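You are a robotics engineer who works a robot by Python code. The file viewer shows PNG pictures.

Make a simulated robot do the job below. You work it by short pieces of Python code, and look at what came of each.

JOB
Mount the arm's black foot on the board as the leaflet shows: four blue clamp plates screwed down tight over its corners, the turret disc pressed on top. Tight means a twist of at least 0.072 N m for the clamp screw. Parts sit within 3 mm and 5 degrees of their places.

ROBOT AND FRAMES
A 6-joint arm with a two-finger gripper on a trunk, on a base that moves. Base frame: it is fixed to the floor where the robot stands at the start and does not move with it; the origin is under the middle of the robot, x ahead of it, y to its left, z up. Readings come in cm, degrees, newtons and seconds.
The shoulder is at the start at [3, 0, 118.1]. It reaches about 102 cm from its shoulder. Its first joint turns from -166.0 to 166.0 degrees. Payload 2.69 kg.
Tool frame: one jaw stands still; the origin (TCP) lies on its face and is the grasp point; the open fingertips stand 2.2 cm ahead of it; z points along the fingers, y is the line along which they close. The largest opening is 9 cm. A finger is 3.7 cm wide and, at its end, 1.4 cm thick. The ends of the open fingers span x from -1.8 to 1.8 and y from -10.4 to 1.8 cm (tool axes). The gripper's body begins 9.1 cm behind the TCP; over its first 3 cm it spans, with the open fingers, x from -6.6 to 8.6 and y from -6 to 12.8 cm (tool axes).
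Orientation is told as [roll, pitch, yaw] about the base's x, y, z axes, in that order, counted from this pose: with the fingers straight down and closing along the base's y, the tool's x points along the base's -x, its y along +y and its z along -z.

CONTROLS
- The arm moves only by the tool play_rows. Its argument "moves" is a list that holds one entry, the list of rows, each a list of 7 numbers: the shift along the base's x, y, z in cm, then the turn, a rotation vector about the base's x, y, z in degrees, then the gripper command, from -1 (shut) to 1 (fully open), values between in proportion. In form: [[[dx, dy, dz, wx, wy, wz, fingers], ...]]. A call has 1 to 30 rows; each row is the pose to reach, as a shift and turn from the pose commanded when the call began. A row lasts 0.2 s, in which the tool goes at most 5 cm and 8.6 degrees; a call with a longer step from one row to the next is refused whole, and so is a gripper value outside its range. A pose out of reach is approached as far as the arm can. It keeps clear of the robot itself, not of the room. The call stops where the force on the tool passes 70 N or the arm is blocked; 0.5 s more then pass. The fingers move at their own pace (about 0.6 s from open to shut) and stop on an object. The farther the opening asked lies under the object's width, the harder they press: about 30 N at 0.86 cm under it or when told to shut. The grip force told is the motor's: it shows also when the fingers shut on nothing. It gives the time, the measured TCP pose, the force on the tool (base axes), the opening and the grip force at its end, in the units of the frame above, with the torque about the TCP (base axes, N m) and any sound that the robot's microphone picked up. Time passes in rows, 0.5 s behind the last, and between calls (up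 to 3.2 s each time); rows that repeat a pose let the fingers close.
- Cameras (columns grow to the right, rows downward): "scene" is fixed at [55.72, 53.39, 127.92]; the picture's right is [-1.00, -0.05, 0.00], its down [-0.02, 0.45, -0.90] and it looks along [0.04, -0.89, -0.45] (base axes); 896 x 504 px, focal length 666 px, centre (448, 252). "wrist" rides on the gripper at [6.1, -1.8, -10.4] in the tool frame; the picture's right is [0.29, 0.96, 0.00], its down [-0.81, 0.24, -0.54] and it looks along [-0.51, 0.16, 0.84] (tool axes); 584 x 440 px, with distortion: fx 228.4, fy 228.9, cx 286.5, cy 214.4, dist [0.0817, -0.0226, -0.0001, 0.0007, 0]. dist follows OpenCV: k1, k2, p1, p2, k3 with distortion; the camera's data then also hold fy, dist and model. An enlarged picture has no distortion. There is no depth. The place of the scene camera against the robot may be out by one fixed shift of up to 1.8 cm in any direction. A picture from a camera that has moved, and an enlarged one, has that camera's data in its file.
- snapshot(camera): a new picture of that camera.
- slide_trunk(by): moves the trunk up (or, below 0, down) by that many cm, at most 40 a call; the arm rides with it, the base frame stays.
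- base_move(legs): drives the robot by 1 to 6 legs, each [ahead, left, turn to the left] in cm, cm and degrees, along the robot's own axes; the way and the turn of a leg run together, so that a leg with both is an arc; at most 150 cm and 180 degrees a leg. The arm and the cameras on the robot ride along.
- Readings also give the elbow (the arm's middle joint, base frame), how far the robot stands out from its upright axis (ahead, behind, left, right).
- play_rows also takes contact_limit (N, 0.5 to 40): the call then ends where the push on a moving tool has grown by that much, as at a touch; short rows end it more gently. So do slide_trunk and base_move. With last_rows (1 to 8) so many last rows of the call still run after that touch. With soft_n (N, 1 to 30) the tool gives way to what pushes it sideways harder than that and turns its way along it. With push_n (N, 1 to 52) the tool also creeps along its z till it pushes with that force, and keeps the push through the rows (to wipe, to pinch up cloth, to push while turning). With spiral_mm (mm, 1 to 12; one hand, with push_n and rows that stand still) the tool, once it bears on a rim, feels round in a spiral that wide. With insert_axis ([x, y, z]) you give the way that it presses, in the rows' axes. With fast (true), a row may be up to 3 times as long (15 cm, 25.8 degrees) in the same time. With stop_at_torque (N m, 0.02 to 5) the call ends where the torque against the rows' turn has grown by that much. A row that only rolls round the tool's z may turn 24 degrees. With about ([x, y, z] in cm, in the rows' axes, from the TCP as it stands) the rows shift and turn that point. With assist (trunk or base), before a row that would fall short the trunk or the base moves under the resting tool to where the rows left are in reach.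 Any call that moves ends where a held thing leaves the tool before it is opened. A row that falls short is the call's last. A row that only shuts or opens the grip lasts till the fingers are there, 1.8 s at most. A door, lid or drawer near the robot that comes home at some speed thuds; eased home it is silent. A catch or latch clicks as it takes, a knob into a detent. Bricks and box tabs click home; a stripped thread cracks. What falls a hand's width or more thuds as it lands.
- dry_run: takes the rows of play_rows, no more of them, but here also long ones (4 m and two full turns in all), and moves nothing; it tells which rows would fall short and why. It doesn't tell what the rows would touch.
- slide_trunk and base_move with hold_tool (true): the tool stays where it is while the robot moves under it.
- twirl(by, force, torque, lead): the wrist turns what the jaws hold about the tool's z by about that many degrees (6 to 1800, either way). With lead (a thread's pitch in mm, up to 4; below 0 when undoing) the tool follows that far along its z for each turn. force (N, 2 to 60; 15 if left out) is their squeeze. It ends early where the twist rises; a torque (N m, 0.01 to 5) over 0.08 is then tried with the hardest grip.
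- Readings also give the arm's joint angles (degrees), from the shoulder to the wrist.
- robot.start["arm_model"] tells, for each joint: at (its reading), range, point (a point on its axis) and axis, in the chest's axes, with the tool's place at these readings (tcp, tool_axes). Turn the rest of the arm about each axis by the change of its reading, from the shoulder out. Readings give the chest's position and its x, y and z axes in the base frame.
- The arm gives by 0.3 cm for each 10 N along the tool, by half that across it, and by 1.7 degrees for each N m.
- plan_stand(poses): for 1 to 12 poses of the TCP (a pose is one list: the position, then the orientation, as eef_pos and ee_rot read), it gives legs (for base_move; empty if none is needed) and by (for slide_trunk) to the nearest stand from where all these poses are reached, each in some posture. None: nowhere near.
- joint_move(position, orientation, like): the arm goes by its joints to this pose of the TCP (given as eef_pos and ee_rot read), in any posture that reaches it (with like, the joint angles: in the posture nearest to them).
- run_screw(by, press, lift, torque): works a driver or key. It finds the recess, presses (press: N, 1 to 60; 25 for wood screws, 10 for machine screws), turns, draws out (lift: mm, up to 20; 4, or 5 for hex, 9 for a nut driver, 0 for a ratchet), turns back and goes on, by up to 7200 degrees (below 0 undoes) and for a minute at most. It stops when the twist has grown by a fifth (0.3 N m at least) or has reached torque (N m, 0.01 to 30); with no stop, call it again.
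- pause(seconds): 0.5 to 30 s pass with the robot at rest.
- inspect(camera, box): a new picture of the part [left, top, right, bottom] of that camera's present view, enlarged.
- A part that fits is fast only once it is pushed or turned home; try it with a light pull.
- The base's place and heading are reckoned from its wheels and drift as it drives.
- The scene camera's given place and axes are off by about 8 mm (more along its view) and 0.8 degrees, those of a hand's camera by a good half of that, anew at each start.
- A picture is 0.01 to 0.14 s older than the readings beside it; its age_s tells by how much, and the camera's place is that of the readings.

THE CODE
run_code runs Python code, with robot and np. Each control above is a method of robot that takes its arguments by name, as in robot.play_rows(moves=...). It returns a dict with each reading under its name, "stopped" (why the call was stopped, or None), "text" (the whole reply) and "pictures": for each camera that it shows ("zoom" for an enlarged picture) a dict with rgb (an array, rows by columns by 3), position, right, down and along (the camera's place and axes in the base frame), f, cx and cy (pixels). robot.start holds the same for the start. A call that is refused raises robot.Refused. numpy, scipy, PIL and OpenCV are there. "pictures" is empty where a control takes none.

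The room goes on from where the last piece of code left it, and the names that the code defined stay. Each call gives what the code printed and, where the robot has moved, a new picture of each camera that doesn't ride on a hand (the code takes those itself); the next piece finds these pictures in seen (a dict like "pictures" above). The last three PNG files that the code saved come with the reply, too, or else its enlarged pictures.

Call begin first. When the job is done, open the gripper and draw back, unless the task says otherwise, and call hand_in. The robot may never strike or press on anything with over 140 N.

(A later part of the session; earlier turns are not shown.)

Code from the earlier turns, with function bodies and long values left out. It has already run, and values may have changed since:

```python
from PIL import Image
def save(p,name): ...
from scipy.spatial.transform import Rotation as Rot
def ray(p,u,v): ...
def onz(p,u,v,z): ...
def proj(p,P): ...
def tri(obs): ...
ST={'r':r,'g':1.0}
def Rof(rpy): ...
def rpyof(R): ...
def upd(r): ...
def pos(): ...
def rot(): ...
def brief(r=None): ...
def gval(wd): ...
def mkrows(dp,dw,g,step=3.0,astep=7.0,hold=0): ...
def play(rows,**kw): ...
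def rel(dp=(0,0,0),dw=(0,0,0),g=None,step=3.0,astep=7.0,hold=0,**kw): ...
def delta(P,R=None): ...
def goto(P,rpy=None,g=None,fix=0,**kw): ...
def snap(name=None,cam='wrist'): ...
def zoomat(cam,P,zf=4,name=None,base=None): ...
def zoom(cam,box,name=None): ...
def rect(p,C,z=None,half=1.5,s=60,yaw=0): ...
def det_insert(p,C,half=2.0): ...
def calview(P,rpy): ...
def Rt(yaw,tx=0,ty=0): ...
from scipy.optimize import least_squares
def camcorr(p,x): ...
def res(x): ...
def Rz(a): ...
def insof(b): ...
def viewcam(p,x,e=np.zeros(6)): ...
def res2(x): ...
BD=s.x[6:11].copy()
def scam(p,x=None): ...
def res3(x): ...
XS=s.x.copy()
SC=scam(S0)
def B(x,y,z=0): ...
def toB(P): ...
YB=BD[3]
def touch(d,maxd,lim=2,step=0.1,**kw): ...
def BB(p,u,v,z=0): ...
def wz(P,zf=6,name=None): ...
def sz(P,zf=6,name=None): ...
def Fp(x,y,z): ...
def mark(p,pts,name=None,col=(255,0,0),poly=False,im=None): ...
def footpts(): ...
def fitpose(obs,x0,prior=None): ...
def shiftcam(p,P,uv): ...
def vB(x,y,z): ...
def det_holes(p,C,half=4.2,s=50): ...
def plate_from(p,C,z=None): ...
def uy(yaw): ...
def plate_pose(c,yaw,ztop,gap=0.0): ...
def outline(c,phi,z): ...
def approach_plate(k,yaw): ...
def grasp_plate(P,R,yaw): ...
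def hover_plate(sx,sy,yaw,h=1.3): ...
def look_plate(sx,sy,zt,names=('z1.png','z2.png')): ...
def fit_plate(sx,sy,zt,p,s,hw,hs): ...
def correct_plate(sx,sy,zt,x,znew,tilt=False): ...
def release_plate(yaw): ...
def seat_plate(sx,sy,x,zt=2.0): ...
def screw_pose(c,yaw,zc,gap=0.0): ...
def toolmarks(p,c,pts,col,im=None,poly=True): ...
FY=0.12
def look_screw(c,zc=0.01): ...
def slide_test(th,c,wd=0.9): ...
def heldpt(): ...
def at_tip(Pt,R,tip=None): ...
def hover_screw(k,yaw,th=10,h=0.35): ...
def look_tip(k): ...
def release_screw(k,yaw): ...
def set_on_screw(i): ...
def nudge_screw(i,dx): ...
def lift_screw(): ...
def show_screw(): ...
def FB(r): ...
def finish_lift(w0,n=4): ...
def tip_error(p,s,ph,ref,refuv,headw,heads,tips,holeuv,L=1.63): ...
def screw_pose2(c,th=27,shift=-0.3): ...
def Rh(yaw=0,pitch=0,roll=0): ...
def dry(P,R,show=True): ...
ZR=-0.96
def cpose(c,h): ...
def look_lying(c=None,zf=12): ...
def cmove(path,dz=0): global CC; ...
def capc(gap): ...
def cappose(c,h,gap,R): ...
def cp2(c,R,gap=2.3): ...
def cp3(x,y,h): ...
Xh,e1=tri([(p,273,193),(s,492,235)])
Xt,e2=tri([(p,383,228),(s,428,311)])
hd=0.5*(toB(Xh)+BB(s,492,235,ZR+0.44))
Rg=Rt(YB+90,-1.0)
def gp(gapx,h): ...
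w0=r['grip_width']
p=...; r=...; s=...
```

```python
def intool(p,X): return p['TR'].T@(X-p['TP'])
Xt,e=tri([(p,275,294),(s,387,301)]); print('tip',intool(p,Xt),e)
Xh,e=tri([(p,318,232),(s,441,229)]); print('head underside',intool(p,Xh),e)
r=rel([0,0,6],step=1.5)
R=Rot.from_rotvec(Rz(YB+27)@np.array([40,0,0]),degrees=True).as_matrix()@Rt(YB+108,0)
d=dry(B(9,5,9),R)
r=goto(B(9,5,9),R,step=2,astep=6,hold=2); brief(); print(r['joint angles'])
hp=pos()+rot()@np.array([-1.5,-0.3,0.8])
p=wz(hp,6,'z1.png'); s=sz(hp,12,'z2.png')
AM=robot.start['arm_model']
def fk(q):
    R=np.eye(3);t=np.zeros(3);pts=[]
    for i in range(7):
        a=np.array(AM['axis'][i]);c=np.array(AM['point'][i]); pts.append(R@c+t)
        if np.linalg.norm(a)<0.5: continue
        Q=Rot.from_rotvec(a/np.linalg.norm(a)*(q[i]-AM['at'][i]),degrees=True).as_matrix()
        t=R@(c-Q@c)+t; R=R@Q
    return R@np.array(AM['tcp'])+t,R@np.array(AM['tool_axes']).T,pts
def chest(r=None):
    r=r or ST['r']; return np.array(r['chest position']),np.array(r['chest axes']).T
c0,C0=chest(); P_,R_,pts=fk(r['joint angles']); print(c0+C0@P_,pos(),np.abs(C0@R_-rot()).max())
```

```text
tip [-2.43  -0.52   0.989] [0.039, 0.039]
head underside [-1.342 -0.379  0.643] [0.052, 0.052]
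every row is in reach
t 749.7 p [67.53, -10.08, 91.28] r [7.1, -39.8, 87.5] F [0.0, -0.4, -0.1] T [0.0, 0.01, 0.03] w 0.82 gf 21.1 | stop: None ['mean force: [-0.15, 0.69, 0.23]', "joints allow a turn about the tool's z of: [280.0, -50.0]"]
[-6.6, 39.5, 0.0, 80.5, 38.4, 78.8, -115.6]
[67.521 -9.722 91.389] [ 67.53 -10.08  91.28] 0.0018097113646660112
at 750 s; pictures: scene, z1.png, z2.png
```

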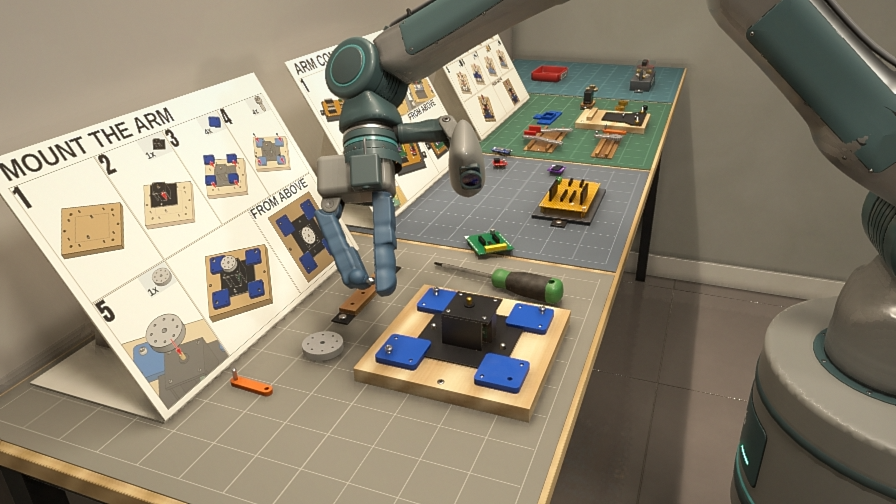

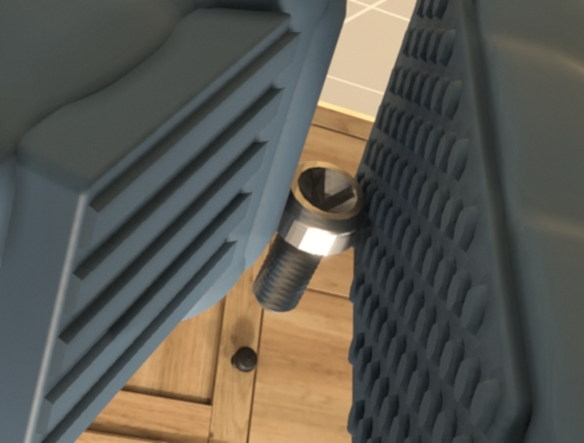

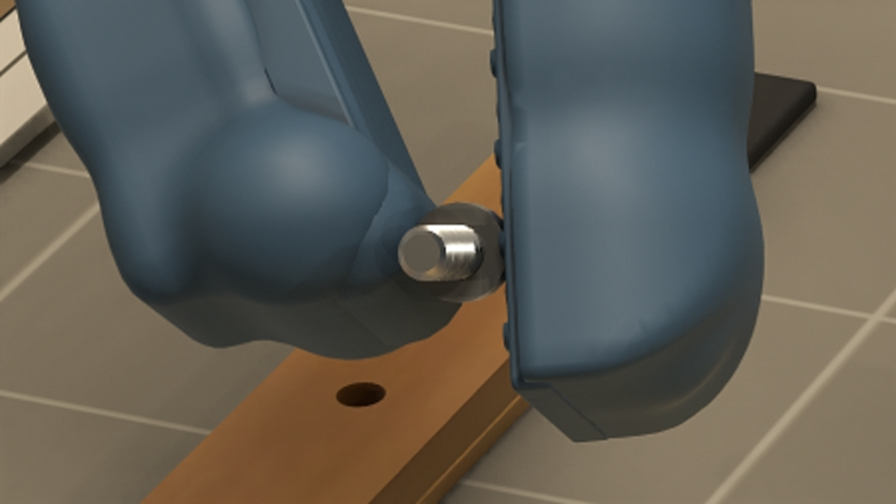

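```python
Xt2,e=tri([(p,275,294),(s,420,252.5)]); print('tip',intool(p,Xt2),e)
O,d=ray(s,456,252); 
# head underside: on that ray, 1.25 from the tip
b=(Xt2-O)@d; perp=np.linalg.norm(Xt2-O-b*d); Xh2=O+(b+np.sqrt(1.25**2-perp**2))*d
AX=p['TR'].T@(Xt2-Xh2)/1.25; print('axis',AX,'under',intool(p,Xh2), 'top px in wrist',proj(p,Xh2-0.4*(Xt2-Xh2)/1.25))
RNG=np.array(AM['range'])
def ik(P,R,q0,c,C):
    Pl=C.T@(P-c);Rl=C.T@R; idx=[0,1,3,4,5,6]
    def f(x):
        q=np.zeros(7);q[idx]=x;a,b,_=fk(q)
        return np.r_[a-Pl,Rot.from_matrix(b@Rl.T).as_rotvec()*20]
    s=least_squares(f,np.array(q0,float)[idx]); q=np.zeros(7);q[idx]=s.x
    return q,np.linalg.norm(s.fun),bool(np.all((q>=RNG[:,0]-1e-6)&(q<=RNG[:,1]+1e-6)))
for back in (0,10,15,20):
  for up in (0,10,20):
    c=c0+vB(-back,0,up); out=[]
    for P,R in [(B(-7,7,0.8)-Rh(0,10)@np.array([-2.43,-0.52,1.0]),Rh(0,10)),(B(-3.5,-15,0.2),Rh(-9,3))]:
        q,e,ok=ik(P,R,[-30,20,0,130,30,-60,0],c,C0); out.append((np.round(q[[0,1,3,4,5,6]]),ok and e<0.1))
    print(back,up,out)
```

```text
tip [-2.324 -0.485  0.894] [0.006, 0.006]
axis [-0.98  -0.073  0.184] under [-1.099 -0.393  0.664] top px in wrist [[331.591 183.092]]
0 0 [(array([-54.,  35., 150.,  53., -83., 184.]), False), (array([ -12.,   51.,  156.,   23., -112.,  190.]), False)]
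0 10 [(array([-54.,  54., 144.,  53., -91., 195.]), False), (array([ -12.,   70.,  146.,   25., -120.,  195.]), False)]
0 20 [(array([-54.,  71., 133.,  53., -95., 200.]), False), (array([ -13.,   85.,  133.,   26., -122.,  196.]), False)]
10 0 [(array([-40.,  36., 139.,  41., -76., 177.]), False), (array([ -8.,  46., 142.,  17., -95., 183.]), False)]
10 10 [(array([-40.,  53., 134.,  40., -85., 185.]), False), (array([  -8.,   64.,  134.,   18., -104.,  186.]), False)]
10 20 [(array([-40.,  69., 125.,  40., -91., 189.]), False), (array([  -8.,   79.,  122.,   18., -108.,  187.]), False)]
15 0 [(array([-35.,  38., 132.,  37., -72., 174.]), False), (array([ -7.,  47., 134.,  16., -88., 180.]), False)]
15 10 [(array([-35.,  53., 128.,  35., -81., 181.]), False), (array([ -7.,  63., 127.,  16., -96., 183.]), False)]
15 20 [(array([-35.,  68., 119.,  35., -86., 184.]), False), (array([  -7.,   78.,  116.,   17., -100.,  184.]), False)]
20 0 [(array([-32.,  40., 125.,  34., -68., 172.]), np.True_), (array([ -6.,  48., 126.,  15., -82., 179.]), False)]
20 10 [(array([-32.,  54., 121.,  32., -76., 177.]), False), (array([ -6.,  63., 119.,  15., -89., 181.]), False)]
20 20 [(array([-32.,  69., 112.,  31., -81., 181.]), False), (array([ -6.,  77., 109.,  15., -93., 182.]), False)]
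at 750 s; pictures: none, as the robot has not moved
```

```python
import inspect as _insp
c0,C0=chest()
TIP4=np.array([-2.38,-0.49,0.95])
def vertR(yaw):
    # level hand with AX pointing straight down, tool z heading yaw (board)
    ax=np.array(AX)/np.linalg.norm(AX); z=np.array([0,0,1.]); h=z-ax*(ax@z); h/=np.linalg.norm(h)
    Mt=np.stack([h,np.cross(-ax,h),-ax],1)   # tool-frame: heading, left, up
    return Rz(YB+yaw)@Mt.T
def sols(P,R,c,C):
    out=[]
    for q4,q5,q6 in [(20,-80,170),(-20,-80,-170),(160,80,0),(-160,80,0),(90,60,90),(-90,60,-90),(0,40,180),(0,40,-180)]:
        q,e,ok=ik(P,R,[0,40,0,110,q4,q5,q6],c,C)
        q[4]=(q[4]+180)%360-180;q[6]=(q[6]+180)%360-180
        if e<0.01 and not any(np.allclose(q,o,atol=0.5) for o in out): out.append(q)
    return out
def marg(q): 
    m=np.minimum(q-RNG[:,0],RNG[:,1]-q); m[2]=999; return m.min()
Rs=vertR(5); Ps=B(-7,7,0.8)-Rs@TIP4
Rd=Rh(-9.6,3); Pd=B(-5.6,-14.6,0.1)
print(toB(Ps),rpyof(Rs))
for back,left,up in [(0,0,0),(0,0,10),(0,0,20),(10,0,0),(20,0,0),(20,0,10),(30,0,0),(10,-10,0),(10,10,0),(20,-20,0),(20,20,0),(10,-25,0),(10,25,0)]:
    c=c0+C0@np.array([-back,left,up])
    print((back,left,up))
    for nm,P,R in [('hole',Ps,Rs),('drv',Pd,Rd)]:
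        print('   ',nm,[(list(np.round(q).astype(int)),int(marg(q))) for q in sols(P,R,c,C0) if marg(q)>-15])
```

```text
[-7.461  6.647  3.344] [  21.677   78.568 -170.773]
(0, 0, 0)
    hole [([np.int64(-51), np.int64(34), np.int64(0), np.int64(152), np.int64(45), np.int64(-84), np.int64(-180)], -7), ([np.int64(-51), np.int64(34), np.int64(0), np.int64(152), np.int64(-135), np.int64(84), np.int64(0)], -4)]
    drv [([np.int64(-16), np.int64(53), np.int64(0), np.int64(158), np.int64(28), np.int64(-115), np.int64(-166)], -11), ([np.int64(-16), np.int64(53), np.int64(0), np.int64(158), np.int64(-152), np.int64(115), np.int64(14)], -11)]
(0, 0, 10)
    hole [([np.int64(-51), np.int64(55), np.int64(0), np.int64(146), np.int64(45), np.int64(-94), np.int64(-170)], 1), ([np.int64(-51), np.int64(55), np.int64(0), np.int64(146), np.int64(-135), np.int64(94), np.int64(10)], 1)]
    drv [([np.int64(-16), np.int64(72), np.int64(0), np.int64(148), np.int64(31), np.int64(-123), np.int64(-161)], -7), ([np.int64(-16), np.int64(72), np.int64(0), np.int64(148), np.int64(-149), np.int64(123), np.int64(19)], -7)]
(0, 0, 20)
    hole [([np.int64(-51), np.int64(72), np.int64(0), np.int64(135), np.int64(46), np.int64(-99), np.int64(-165)], 7), ([np.int64(-51), np.int64(72), np.int64(0), np.int64(135), np.int64(-134), np.int64(99), np.int64(15)], 11)]
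    drv [([np.int64(-16), np.int64(87), np.int64(0), np.int64(134), np.int64(31), np.int64(-124), np.int64(-160)], -9), ([np.int64(-16), np.int64(87), np.int64(0), np.int64(134), np.int64(-149), np.int64(124), np.int64(20)], -9)]
(10, 0, 0)
    hole [([np.int64(-38), np.int64(35), np.int64(0), np.int64(141), np.int64(33), np.int64(-76), np.int64(174)], -1), ([np.int64(-38), np.int64(35), np.int64(0), np.int64(141), np.int64(-147), np.int64(76), np.int64(-6)], 6)]
    drv [([np.int64(-10), np.int64(47), np.int64(0), np.int64(145), np.int64(20), np.int64(-98), np.int64(-176)], -3), ([np.int64(-10), np.int64(47), np.int64(0), np.int64(145), np.int64(-160), np.int64(98), np.int64(4)], 2)]
(20, 0, 0)
    hole [([np.int64(-29), np.int64(39), np.int64(0), np.int64(127), np.int64(26), np.int64(-67), np.int64(170)], 2), ([np.int64(-29), np.int64(39), np.int64(0), np.int64(127), np.int64(-154), np.int64(67), np.int64(-10)], 10)]
    drv [([np.int64(-8), np.int64(48), np.int64(0), np.int64(130), np.int64(17), np.int64(-84), np.int64(179)], -7), ([np.int64(-8), np.int64(47), np.int64(0), np.int64(130), np.int64(-163), np.int64(84), np.int64(-1)], 1)]
(20, 0, 10)
    hole [([np.int64(-29), np.int64(54), np.int64(0), np.int64(122), np.int64(25), np.int64(-76), np.int64(174)], -2), ([np.int64(-29), np.int64(54), np.int64(0), np.int64(122), np.int64(-155), np.int64(76), np.int64(-6)], 8)]
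    drv [([np.int64(-8), np.int64(63), np.int64(0), np.int64(122), np.int64(17), np.int64(-92), np.int64(-178)], -6), ([np.int64(-8), np.int64(63), np.int64(0), np.int64(122), np.int64(-163), np.int64(92), np.int64(2)], 1)]
(30, 0, 0)
    hole [([np.int64(-24), np.int64(45), np.int64(0), np.int64(111), np.int64(22), np.int64(-56), np.int64(167)], 5), ([np.int64(-24), np.int64(45), np.int64(0), np.int64(111), np.int64(-158), np.int64(56), np.int64(-13)], 6)]
    drv [([np.int64(-6), np.int64(51), np.int64(0), np.int64(112), np.int64(16), np.int64(-72), np.int64(176)], -3), ([np.int64(-6), np.int64(51), np.int64(0), np.int64(112), np.int64(-164), np.int64(72), np.int64(-4)], 0)]
(10, -10, 0)
    hole [([np.int64(-49), np.int64(38), np.int64(0), np.int64(129), np.int64(46), np.int64(-71), np.int64(167)], 5), ([np.int64(-49), np.int64(38), np.int64(0), np.int64(129), np.int64(-134), np.int64(71), np.int64(-13)], 17)]
    drv [([np.int64(-28), np.int64(47), np.int64(0), np.int64(140), np.int64(38), np.int64(-92), np.int64(-176)], -3), ([np.int64(-28), np.int64(47), np.int64(0), np.int64(140), np.int64(-142), np.int64(92), np.int64(4)], 7)]
(10, 10, 0)
    hole [([np.int64(-21), np.int64(34), np.int64(0), np.int64(148), np.int64(16), np.int64(-82), np.int64(177)], -4), ([np.int64(-21), np.int64(34), np.int64(0), np.int64(148), np.int64(-164), np.int64(82), np.int64(-3)], -1)]
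    drv [([np.int64(10), np.int64(47), np.int64(0), np.int64(145), np.int64(0), np.int64(-99), np.int64(-180)], -7)]
(20, -20, 0)
    hole [([np.int64(-48), np.int64(47), np.int64(0), np.int64(103), np.int64(51), np.int64(-59), np.int64(153)], 18), ([np.int64(-48), np.int64(47), np.int64(0), np.int64(103), np.int64(-129), np.int64(59), np.int64(-27)], 35)]
    drv [([np.int64(-33), np.int64(50), np.int64(0), np.int64(117), np.int64(44), np.int64(-78), np.int64(171)], 0), ([np.int64(-33), np.int64(50), np.int64(0), np.int64(117), np.int64(-136), np.int64(78), np.int64(-9)], 28)]
(20, 20, 0)
    hole [([np.int64(-1), np.int64(37), np.int64(0), np.int64(136), np.int64(-5), np.int64(-72), np.int64(177)], -4), ([np.int64(-1), np.int64(37), np.int64(0), np.int64(136), np.int64(175), np.int64(72), np.int64(-3)], -11)]
    drv [([np.int64(21), np.int64(48), np.int64(0), np.int64(125), np.int64(-12), np.int64(-81), np.int64(-179)], -6), ([np.int64(21), np.int64(48), np.int64(0), np.int64(125), np.int64(168), np.int64(81), np.int64(1)], -4)]
(10, -25, 0)
    hole [([np.int64(-60), np.int64(46), np.int64(0), np.int64(107), np.int64(62), np.int64(-65), np.int64(152)], 20), ([np.int64(-60), np.int64(46), np.int64(0), np.int64(107), np.int64(-118), np.int64(65), np.int64(-28)], 39)]
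    drv [([np.int64(-47), np.int64(48), np.int64(0), np.int64(125), np.int64(57), np.int64(-83), np.int64(175)], -2), ([np.int64(-47), np.int64(48), np.int64(0), np.int64(125), np.int64(-123), np.int64(83), np.int64(-5)], 21)]
(10, 25, 0)
    hole [([np.int64(10), np.int64(34), np.int64(0), np.int64(151), np.int64(-15), np.int64(-84), np.int64(175)], -3), ([np.int64(10), np.int64(34), np.int64(0), np.int64(151), np.int64(165), np.int64(84), np.int64(-5)], -3)]
    drv [([np.int64(35), np.int64(47), np.int64(0), np.int64(136), np.int64(-26), np.int64(-90), np.int64(179)], -6), ([np.int64(35), np.int64(47), np.int64(0), np.int64(136), np.int64(154), np.int64(90), np.int64(-1)], 9)]
at 750 s; pictures: none, as the robot has not moved
```

```python
r=rel([0,0,10],step=1.5); brief()
s=snap('z1.png','scene')
p=snap('z2.png')
pz=zoomat('wrist',pos()+rot()@np.array([-1.5,-0.3,0.8]),6,'z3.png')
```

```text
t 751.4 p [67.44, -10.17, 101.36] r [7.1, -39.7, 87.5] F [-0.6, -0.2, -0.4] T [-0.01, 0.0, 0.0] w 0.82 gf 20.9 | stop: None ["joints allow a turn about the tool's z of: [280.0, -60.0]"]
at 751 s; pictures: scene, z1.png, z2.png, z3.png
```

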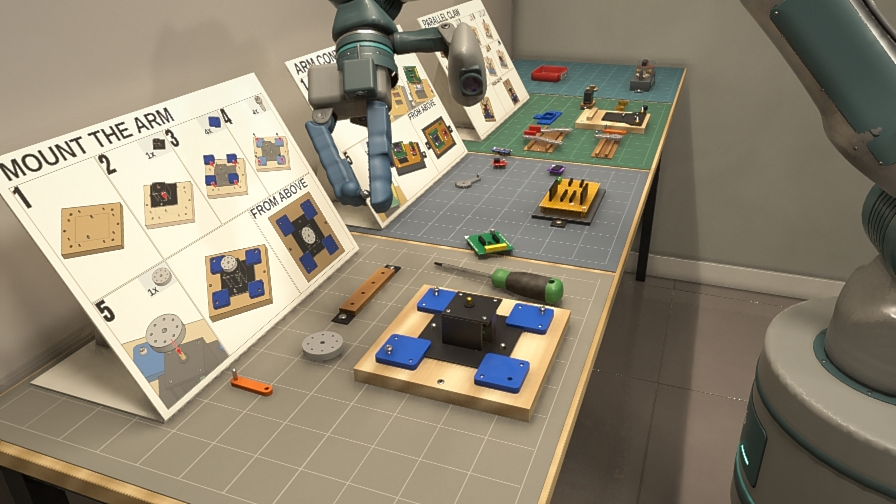

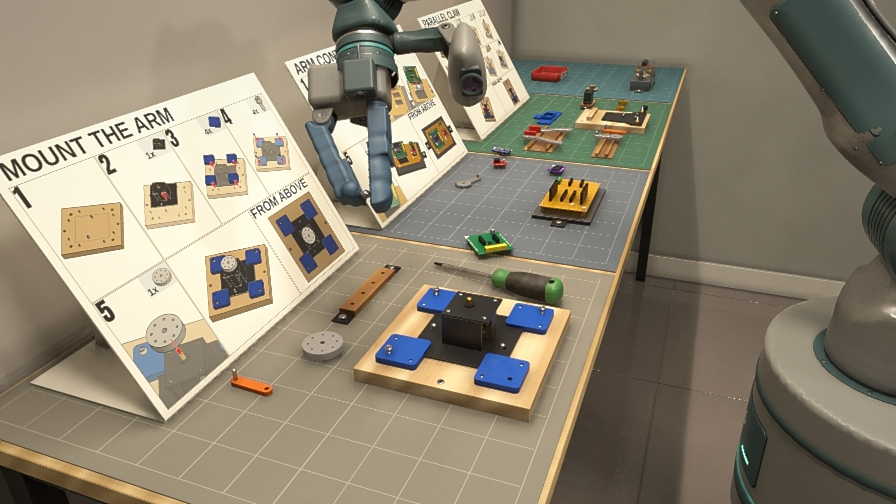

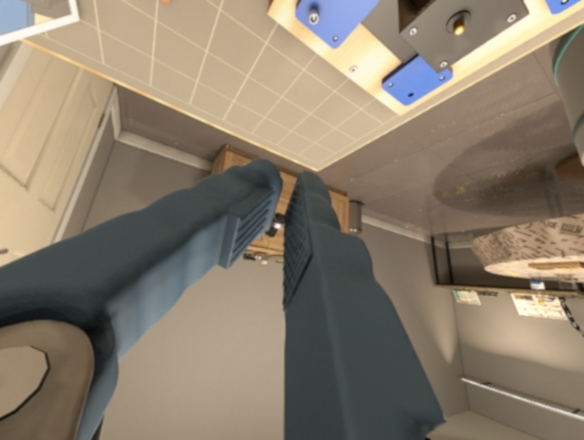

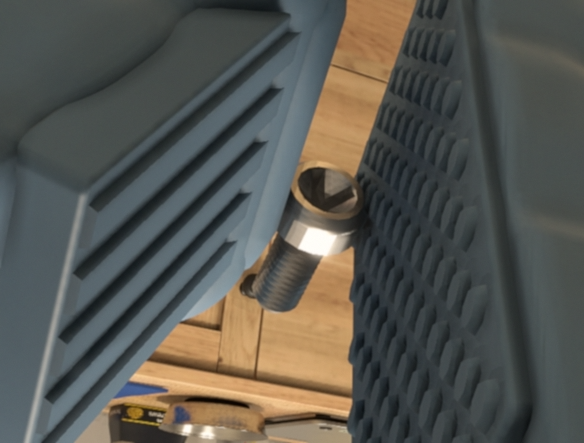

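```python
for nm,uv in [('shelf leg',(435,236)),('round thing',(478,236)),('round thing2',(540,218)),('wall',(400,222)),('bin',(356,202))]:
    X=onz(p,*uv,0); print(nm,X,'rel robot',Rz(-17.8).T@(X-np.array([4.86,-12.22,0])))
for nm,uv in [('wall',(700,288)),('wall',(760,298)),('leg',(640,281))]:
    X=onz(s,*uv,0); print(nm,X,'rel robot',Rz(-17.8).T@(X-np.array([4.86,-12.22,0])))
```

```text
shelf leg [-253.377  283.45     0.   ] rel robot [-336.26   202.575    0.   ]
round thing [-294.193  249.624    0.   ] rel robot [-364.781  157.891    0.   ]
round thing2 [-265.386  160.945    0.   ] rel robot [-310.245   82.262    0.   ]
wall [-160.531  249.034    0.   ] rel robot [-237.337  198.189    0.   ]
bin [-68.061 209.663   0.   ] rel robot [-137.259  188.97     0.   ]
wall [ -31.251 -176.713    0.   ] rel robot [  15.903 -167.658    0.   ]
wall [ -51.716 -170.031   -0.   ] rel robot [  -5.626 -167.551   -0.   ]
leg [  -9.122 -181.266    0.   ] rel robot [  38.364 -165.228    0.   ]
at 751 s; pictures: none, as the robot has not moved
```

```python
r=upd(robot.base_move(legs=[[-14,-16,0]])); print(r['text'])
print(toB(pos()))
p=snap('z2.png')
```

```text
time_s: 753.4
eef_pos: [49.01, -20.77, 101.32]
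ee_rot: [7.1, -39.8, 87.6]
wrist_force: [-0.1, -1.5, 0.4]
ft_torque: [-0.01, -0.01, 0.01]
grip_width: 0.82
grip_force: 21.5
joint angles: [-6.6, 34.5, 0.0, 73.2, 37.5, 88.5, -108.0]
elbow: [14.65, -28.97, 127.27]
trunk travel left (down, up): [-3.1, 50.9]
robot x, y, heading: [-13.92, -22.55, -18.0]
stands out: [71.3, 27.0, 27.0, 27.0]
chest position: [-13.65, -22.84, 96.22]
chest axes: [[0.9522, -0.3053, -0.0033], [0.3053, 0.9522, -0.0004], [0.0032, -0.0006, 1.0]]
[ -5.32  -10.801  19.148]
at 753 s; pictures: scene, z2.png
```

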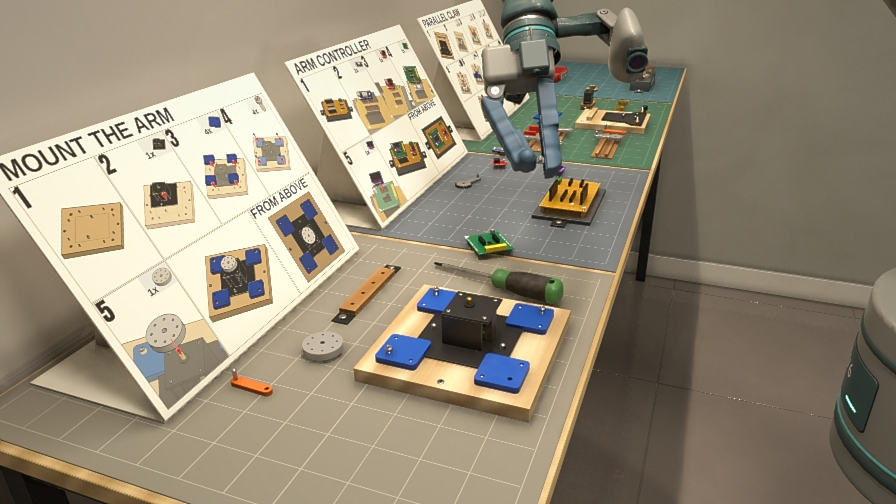

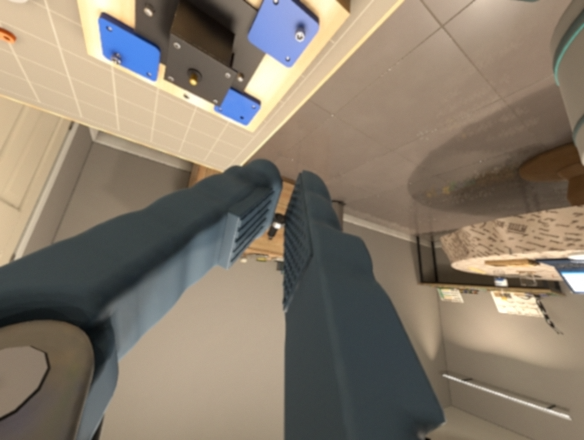

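```python
c0,C0=chest()
for nm,P,R in [('hole',Ps,Rs),('hole+15',Ps+[0,0,15],Rs),('drv',Pd,Rd),('drv+15',Pd+[0,0,15],Rd)]:
    print('   ',nm,[(np.round(q).astype(int).tolist(),int(marg(q))) for q in sols(P,R,c0,C0) if marg(q)>-15])
qa=np.array(ST['r']['joint angles']); qb=[q for q in sols(Ps+[0,0,15],Rs,c0,C0) if q[5]>0][0]
for t in np.linspace(0,1,9):
    a,b,pts=fk(qa+(qb-qa)*t); print(round(t,2),toB(c0+C0@a),'z axis',Rz(YB).T@C0@b[:,2],'wrist',toB(c0+C0@pts[5]))
```

```text
hole [([-50, 42, 0, 116, 50, -65, 160], 12), ([-50, 42, 0, 116, -130, 65, -20], 30)]
    hole+15 [([-50, 25, 0, 116, 59, -54, 142], 29), ([-50, 25, 0, 116, -121, 54, -38], 31)]
    drv [([-33, 47, 0, 129, 43, -85, 178], -5), ([-33, 47, 0, 129, -137, 85, -2], 17)]
    drv+15 [([-33, 24, 0, 133, 46, -70, 164], 8), ([-33, 24, 0, 133, -134, 70, -16], 14)]
0.0 [ -5.592 -10.558  19.342] z axis [-0.287  0.577 -0.765] wrist [  1.24  -24.292  37.539]
0.12 [ -8.559 -13.05   13.614] z axis [-0.317  0.238 -0.918] wrist [ -1.    -18.717  35.458]
0.25 [ -9.866 -16.432  10.556] z axis [-0.25  -0.121 -0.961] wrist [ -3.91  -13.554  33.418]
0.38 [ -9.23  -19.107  10.011] z axis [-0.076 -0.429 -0.9  ] wrist [-7.422 -8.893 31.432]
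0.5 [ -7.088 -19.614  11.391] z axis [ 0.184 -0.622 -0.761] wrist [-11.452  -4.813  29.511]
0.62 [ -4.499 -17.019  13.822] z axis [ 0.48  -0.657 -0.582] wrist [-15.907  -1.381  27.669]
0.75 [ -2.867 -11.178  16.328] z axis [ 0.749 -0.526 -0.403] wrist [-20.684   1.354  25.917]
0.88 [-3.55  -2.812 18.038] z axis [ 0.93  -0.259 -0.262] wrist [-25.676   3.356  24.266]
1.0 [-7.467  6.643 18.34 ] z axis [ 0.979  0.086 -0.184] wrist [-30.77    4.609  22.727]
at 753 s; pictures: none, as the robot has not moved
```

```python
r=rel([0,0,7],step=1.5); brief()
Pt=Ps+[0,0,21]
qb=[q for q in sols(Pt,Rs,*chest()) if q[5]>0][0]; print(qb)
try:
    r=upd(robot.joint_move(position=[float(x) for x in Pt],orientation=[float(x) for x in rpyof(Rs)],like=[float(x) for x in qb])); print(r['text'])
except robot.Refused as e: print('refused',e)
p=snap('z2.png')
pz=zoomat('wrist',pos()+rot()@np.array([-1.5,-0.3,0.8]),6,'z3.png')
```

```text
t 754.7 p [48.97, -20.83, 108.35] r [7.1, -39.7, 87.6] F [0.2, 0.0, 0.3] T [0.0, 0.0, -0.03] w 0.82 gf 21.5 | stop: None ["joints allow a turn about the tool's z of: [270.0, -70.0]"]
[ -49.676   19.191    0.     113.007 -115.798   50.222  -46.822]
time_s: 758.9
eef_pos: [52.24, -3.51, 106.49]
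ee_rot: [21.9, 78.6, -170.5]
wrist_force: [-0.4, 0.1, 0.2]
ft_torque: [-0.01, 0.02, 0.01]
grip_width: 0.82
grip_force: 21.3
joint angles: [-49.9, 19.3, 0.0, 112.9, -115.5, 50.5, -47.1]
elbow: [3.59, -14.41, 133.02]
trunk travel left (down, up): [-3.1, 50.9]
robot x, y, heading: [-13.9, -22.53, -18.0]
stands out: [59.6, 27.0, 43.9, 27.0]
chest position: [-13.52, -22.62, 96.24]
chest axes: [[0.9523, -0.3052, -0.002], [0.3052, 0.9523, -0.0017], [0.0024, 0.001, 1.0]]
at 759 s; pictures: scene, z2.png, z3.png
```

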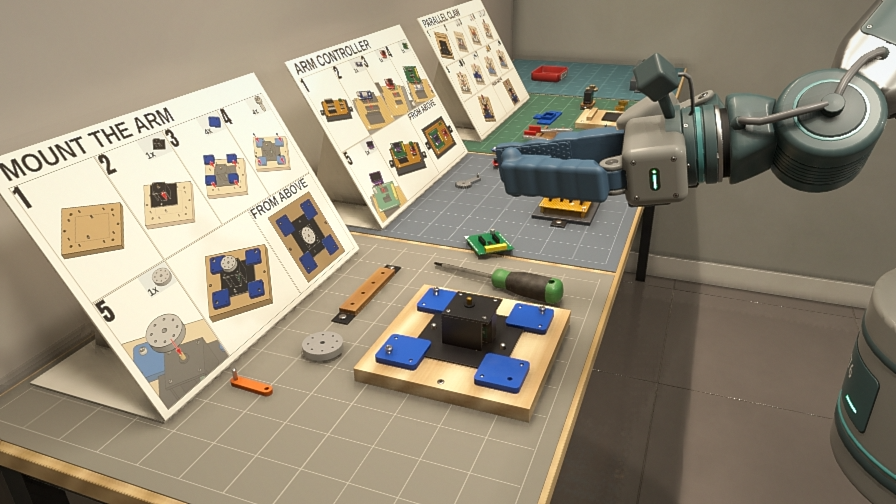

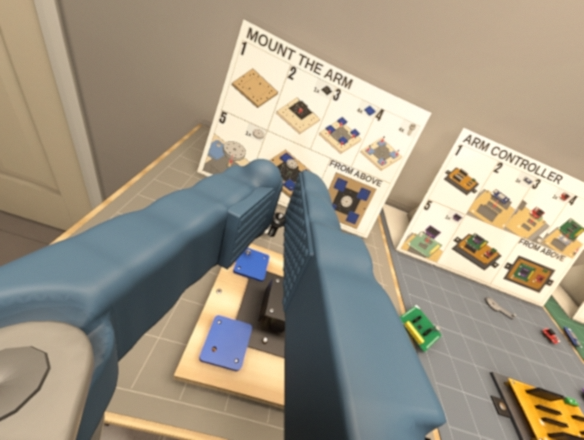

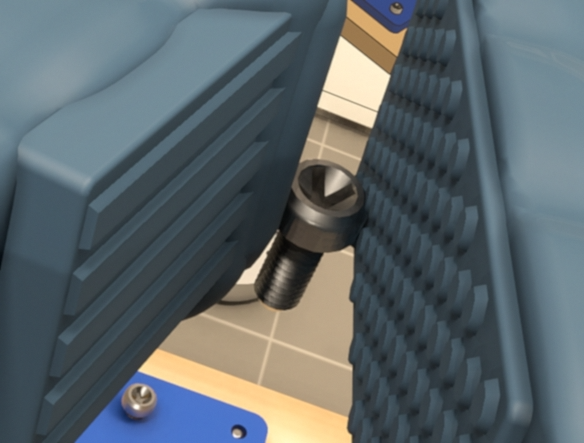

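```python
pA=wz(B(-5.8,5.8,0.8),5); ra,ima=plate_from(pA,B(-5.8,5.8,0.8)); print(ra)
r=goto(Ps+[0,0,11],Rs,step=1.5,hold=2); brief()
pB=wz(B(-5.8,5.8,0.8),4); rb,imb=plate_from(pB,B(-5.8,5.8,0.8)); print(rb)
pts=[B(-7,7,0.8),B(-7.5,4.1,0.8),B(-4.1,7.5,0.8),B(-4.5,1.2,0.88)]
mark(pA,pts,'z1.png');mark(pB,pts,'z2.png')
Image.fromarray(np.hstack([ima,imb])).save('z3.png')
```

```text
None
t 761.6 p [52.41, -3.42, 96.42] r [21.9, 78.6, -170.6] F [-0.8, -0.5, -0.2] T [-0.01, 0.0, 0.0] w 0.82 gf 21.4 | stop: None ['mean force: [-0.05, 0.18, -0.1]', "joints allow a turn about the tool's z of: [200.0, -140.0]"]
{'c': array([-6.091,  5.774]), 'phi': np.float64(135.05120436936676), 'D': array([2.915, 2.935, 4.772])}
at 762 s; pictures: scene, z1.png, z2.png, z3.png
```

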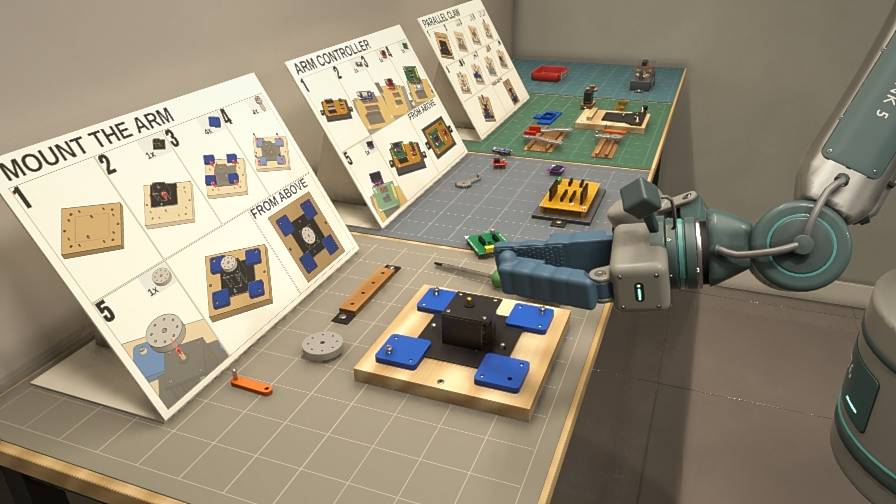

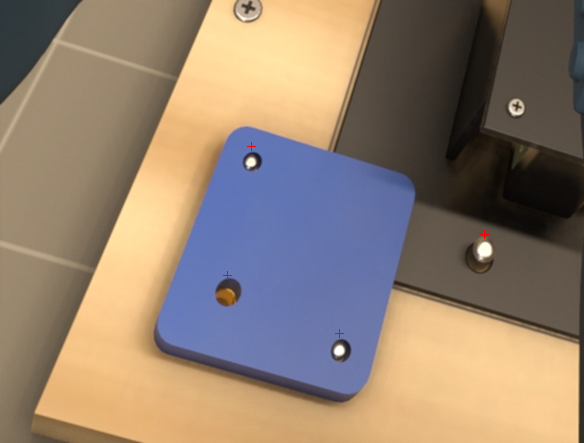

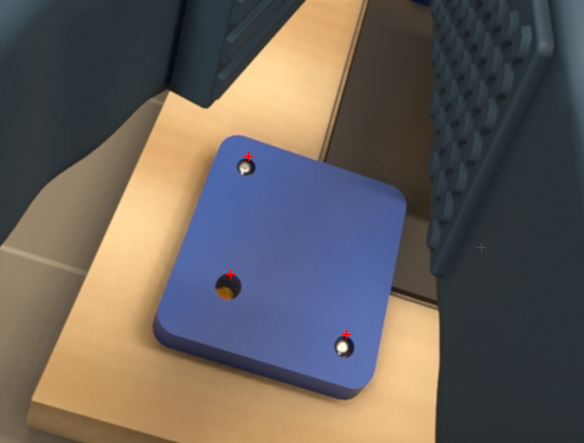

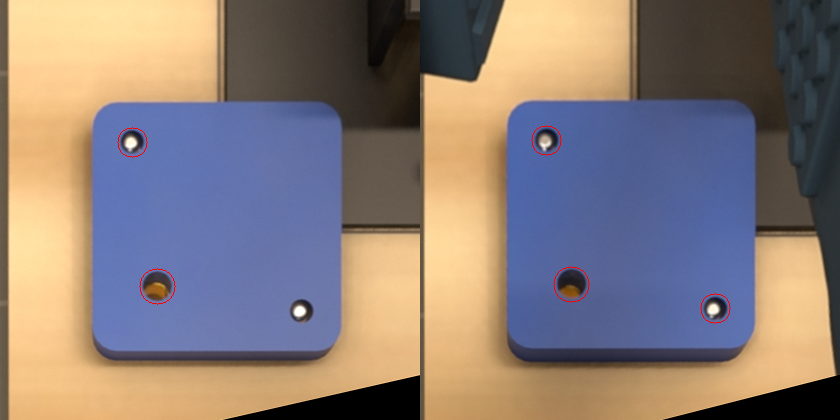

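```python
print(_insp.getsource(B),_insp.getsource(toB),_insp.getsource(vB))
def shiftworld(dx,dy,dz=0):
    global BD,XS,SC
    d=Rz(YB)@np.array([dx,dy,dz]); BD=np.array(BD,float); BD[:3]+=d; XS=XS.copy(); XS[3:6]+=d; SC=dict(SC); SC['position']=SC['position']+d
shiftworld(-0.30,-0.02)
Ps=B(-7,7,0.8)-Rs@TIP4
r=goto(Ps+[0,0,5],Rs,step=1.0,hold=2); brief()
pC=wz(B(-5.8,5.8,0.8),3.2); rc,imc=plate_from(pC,B(-5.8,5.8,0.8)); print(rc)
mark(pC,pts:=[B(-7,7,0.8),B(-7.5,4.1,0.8),B(-4.1,7.5,0.8),B(-4.5,1.2,0.88)],'z1.png')
s=sz(B(-7,7,3.0),6); mark(s,[B(-7,7,0.8),pC['TP']+pC['TR']@TIP4],'z2.png')
```

```text
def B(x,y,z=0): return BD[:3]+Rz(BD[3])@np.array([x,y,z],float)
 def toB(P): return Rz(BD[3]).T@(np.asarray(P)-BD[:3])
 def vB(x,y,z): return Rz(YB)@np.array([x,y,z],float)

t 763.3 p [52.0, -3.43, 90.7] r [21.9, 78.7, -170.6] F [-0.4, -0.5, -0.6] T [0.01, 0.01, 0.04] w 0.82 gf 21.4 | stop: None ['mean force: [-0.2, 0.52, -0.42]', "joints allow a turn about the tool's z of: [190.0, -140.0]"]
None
at 763 s; pictures: scene, z1.png, z2.png
```

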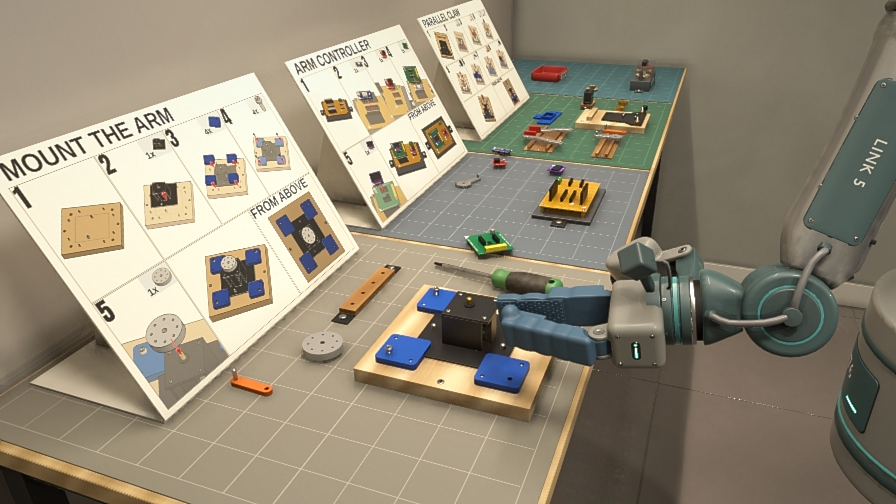

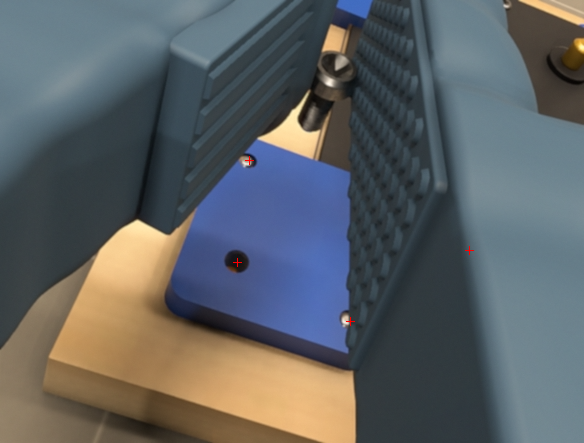

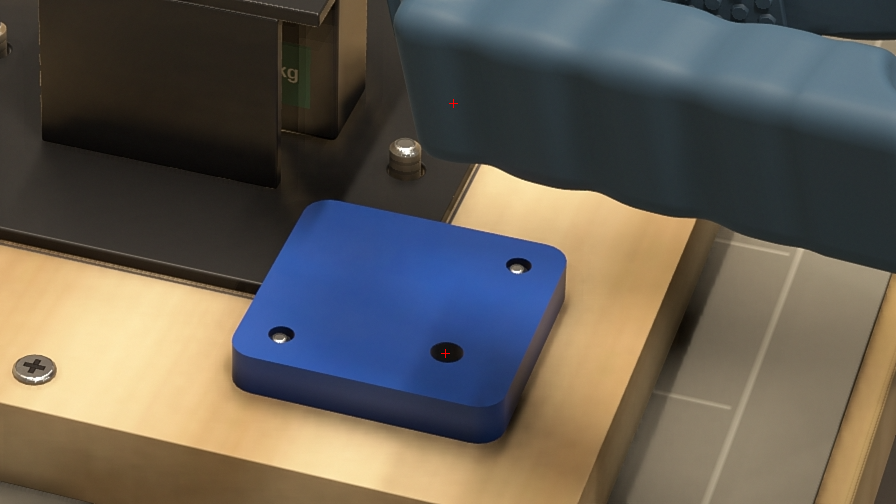

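```python
r=goto(Ps+[0,0,2],Rs,step=0.6,hold=1,contact_limit=3); brief()
r=goto(Ps+[0,0,0.7],Rs,step=0.25,hold=2,contact_limit=2.5); brief()
def look4(name='z1.png',zf=10):
    p=wz(pos()+rot()@np.array([-2.3,-0.45,0.85]),zf); tw=p['TP']+p['TR']@TIP4
    print('tip by arm',toB(tw)-[-7,7,0.8],'tip px',proj(p,tw)[0],'hole px',proj(p,B(-7,7,0.8))[0])
    im=mark(p,[tw],col=(0,255,0)); mark(p,[B(-7,7,0.8)],name,im=im); return p
p=look4()
s=sz(B(-7,7,1.5),8,'z2.png')
```

```text
t 765.0 p [52.11, -3.57, 87.5] r [21.9, 78.7, -170.6] F [0.5, -0.1, 0.2] T [-0.04, -0.02, 0.01] w 0.82 gf 20.6 | stop: None ["joints allow a turn about the tool's z of: [190.0, -150.0]"]
t 766.8 p [52.01, -3.4, 86.23] r [21.6, 77.9, -170.9] F [-0.2, -0.3, -0.4] T [0.01, 0.01, 0.0] w 0.82 gf 20.9 | stop: None ['mean force: [0.38, -0.21, 0.26]', "joints allow a turn about the tool's z of: [190.0, -150.0]"]
tip by arm [-0.051 -0.026  0.782] tip px [319.007 264.413] hole px [277.487 333.36 ]
at 767 s; pictures: scene, z1.png, z2.png
```

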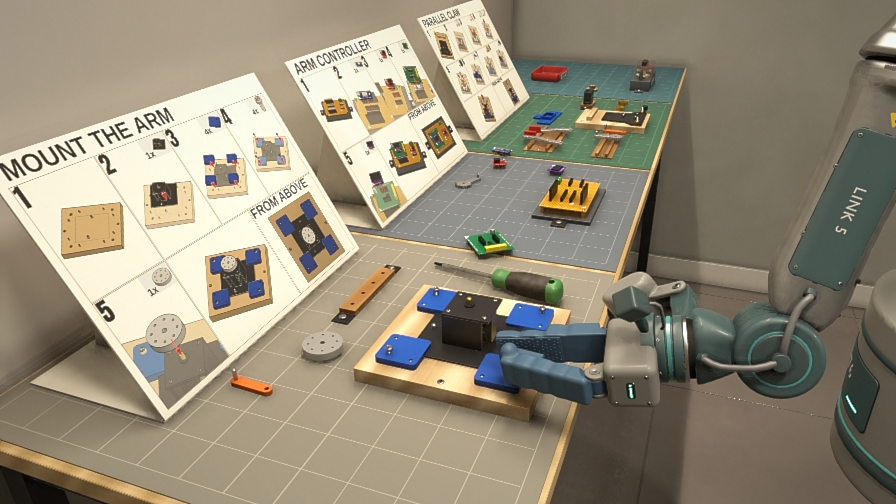

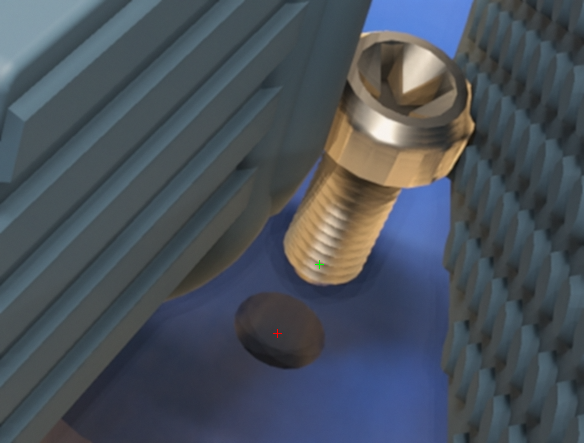

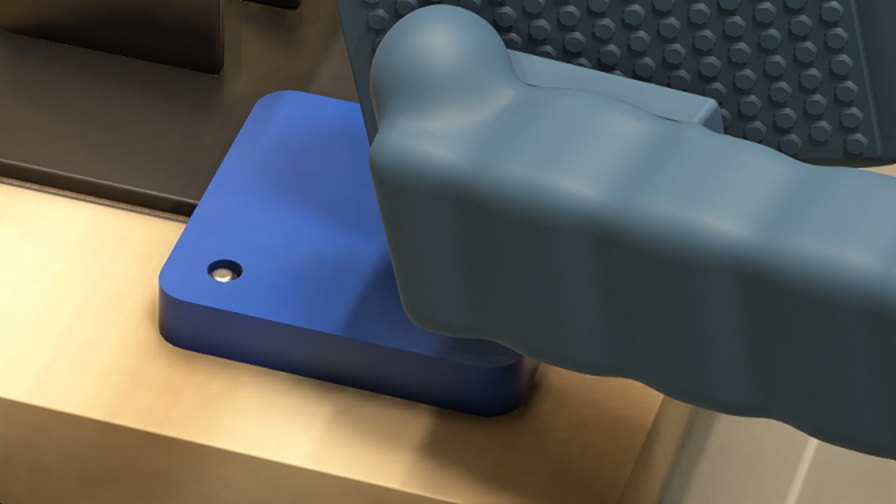

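```python
tw=p['TP']+p['TR']@TIP4; print('head if vertical',proj(p,tw+[0,0,1.63])[0])
r=rel(vB(0.04,0.03,-0.55),step=0.12,hold=2,contact_limit=1.8); brief()
p=look4()
```

```text
head if vertical [411.069  85.048]
t 768.4 p [52.0, -3.3, 85.68] r [21.6, 77.9, -170.9] F [0.2, 0.4, 0.3] T [0.01, 0.0, -0.01] w 0.82 gf 21.0 | stop: None ['mean force: [-0.07, 0.31, -0.38]', "joints allow a turn about the tool's z of: [190.0, -150.0]"]
tip by arm [-0.042  0.029  0.237] tip px [317.193 260.647] hole px [310.834 280.96 ]
at 768 s; pictures: scene, z1.png
```

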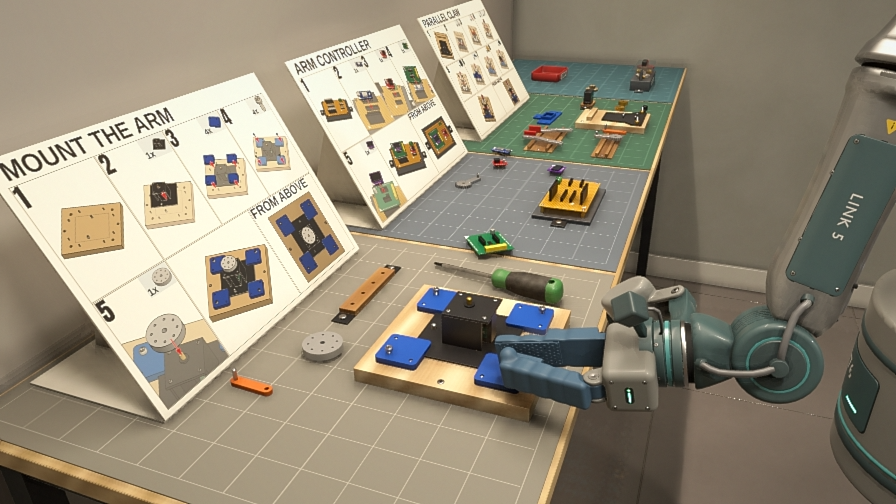

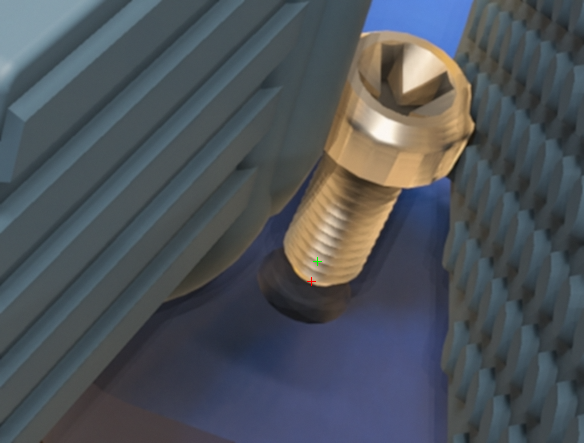

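```python
r=rel(vB(0.0,0.04,-0.1),step=0.05,hold=2,contact_limit=1.8); brief()
p=look4('z1.png')
r=rel(vB(0.0,0.0,-0.3),step=0.04,hold=2,contact_limit=1.8); brief()
p=look4('z2.png')
```

```text
t 769.6 p [52.07, -3.33, 85.59] r [21.6, 77.9, -170.9] F [-0.9, -0.2, 0.7] T [-0.02, 0.0, 0.02] w 0.82 gf 20.9 | stop: None ['mean force: [0.65, -0.36, 0.03]', "joints allow a turn about the tool's z of: [190.0, -150.0]"]
tip by arm [0.01  0.046 0.127] tip px [315.78 261.46] hole px [315.966 278.084]
t 771.6 p [51.95, -3.31, 85.47] r [21.5, 78.1, -171.1] F [-0.2, 1.2, 3.3] T [0.01, -0.01, -0.01] w 0.82 gf 21.0 | stop: stopped in row 7: the force on the tool changed by as much as was asked; the commanded pose now lies on the row's line, as far along as the tool got ["joints allow a turn about the tool's z of: [190.0, -150.0]", "stopped in row 7: the force on the tool changed by as much as was asked; the commanded pose now lies on the row's line, as far along as the tool got"]
tip by arm [-0.079  0.088 -0.069] tip px [319.509 256.344] hole px [339.388 244.964]
at 772 s; pictures: scene, z1.png, z2.png
```

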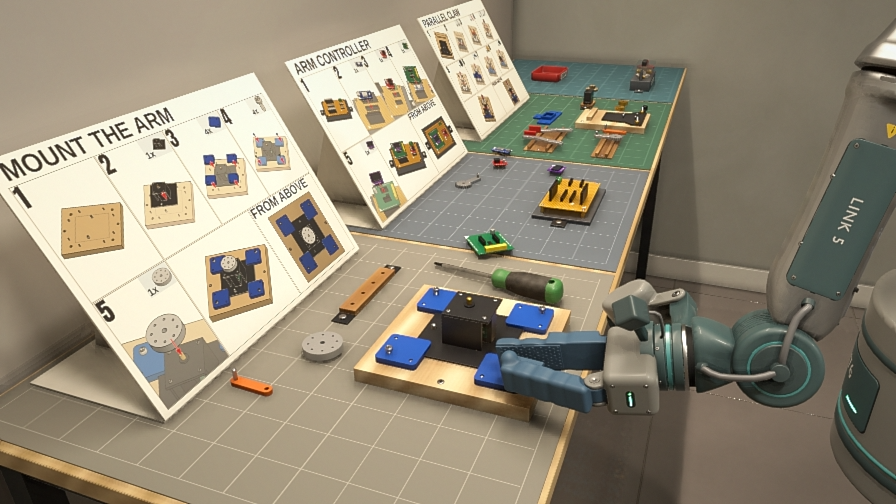

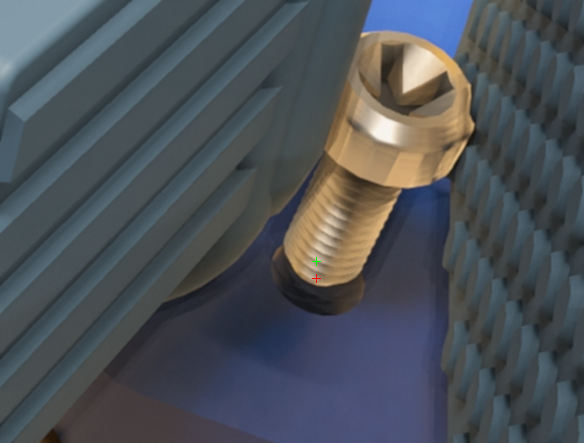

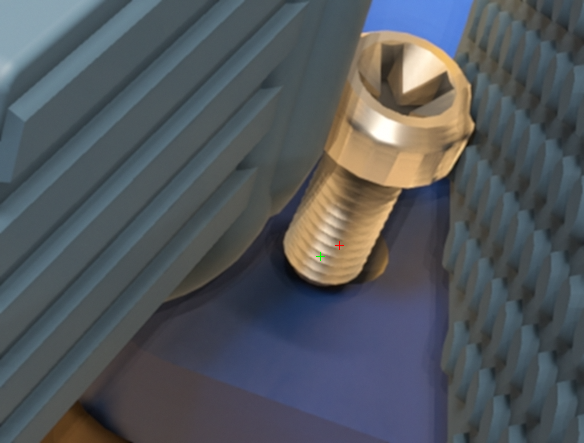

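```python
r=rel(vB(0,0,0.14),step=0.05,hold=1); brief()
r=rel(vB(0.14,-0.05,0),step=0.05,hold=2); brief()
p=look4('z1.png')
```

```text
t 772.5 p [52.09, -3.35, 85.54] r [21.6, 78.0, -170.9] F [-0.3, 0.1, -0.6] T [-0.03, -0.01, -0.02] w 0.82 gf 21.1 | stop: None ["joints allow a turn about the tool's z of: [190.0, -150.0]"]
t 773.6 p [52.14, -3.39, 85.51] r [21.7, 78.0, -170.9] F [0.2, 0.1, -0.3] T [-0.02, 0.0, 0.04] w 0.82 gf 21.1 | stop: None ['mean force: [-0.6, 0.17, 0.2]', "joints allow a turn about the tool's z of: [190.0, -150.0]"]
tip by arm [0.076 0.047 0.02 ] tip px [319.761 257.768] hole px [323.594 271.738]
at 774 s; pictures: scene, z1.png
```

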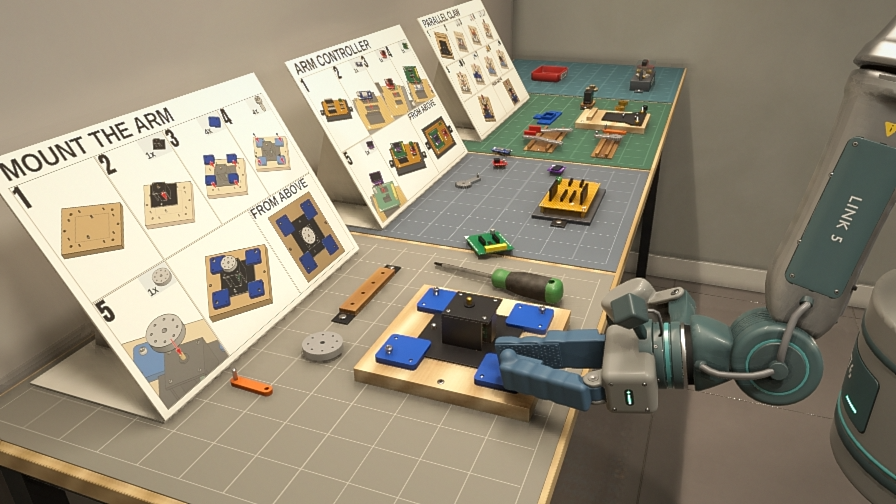

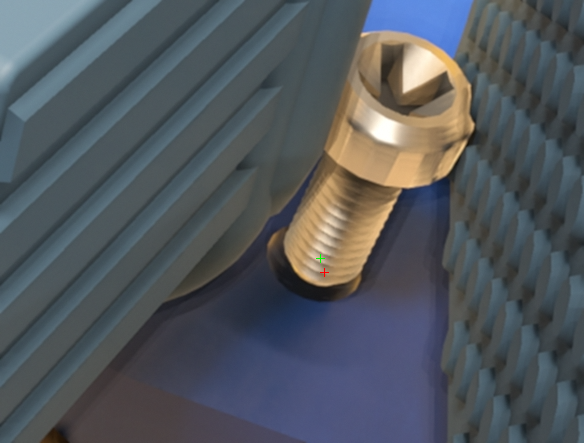

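```python
r=rel(vB(0.04,0.01,-0.36),step=0.04,hold=2,contact_limit=1.8); brief()
p=look4('z1.png')
```

```text
t 776.2 p [52.23, -3.4, 85.18] r [21.7, 78.0, -170.9] F [0.2, 0.3, 0.4] T [0.0, -0.02, 0.0] w 0.82 gf 20.8 | stop: None ['mean force: [-0.03, 0.09, -0.29]', "joints allow a turn about the tool's z of: [190.0, -150.0]"]
tip by arm [ 0.123 -0.001 -0.33 ] tip px [317.823 260.558] hole px [331.245 241.346]
at 776 s; pictures: scene, z1.png
```

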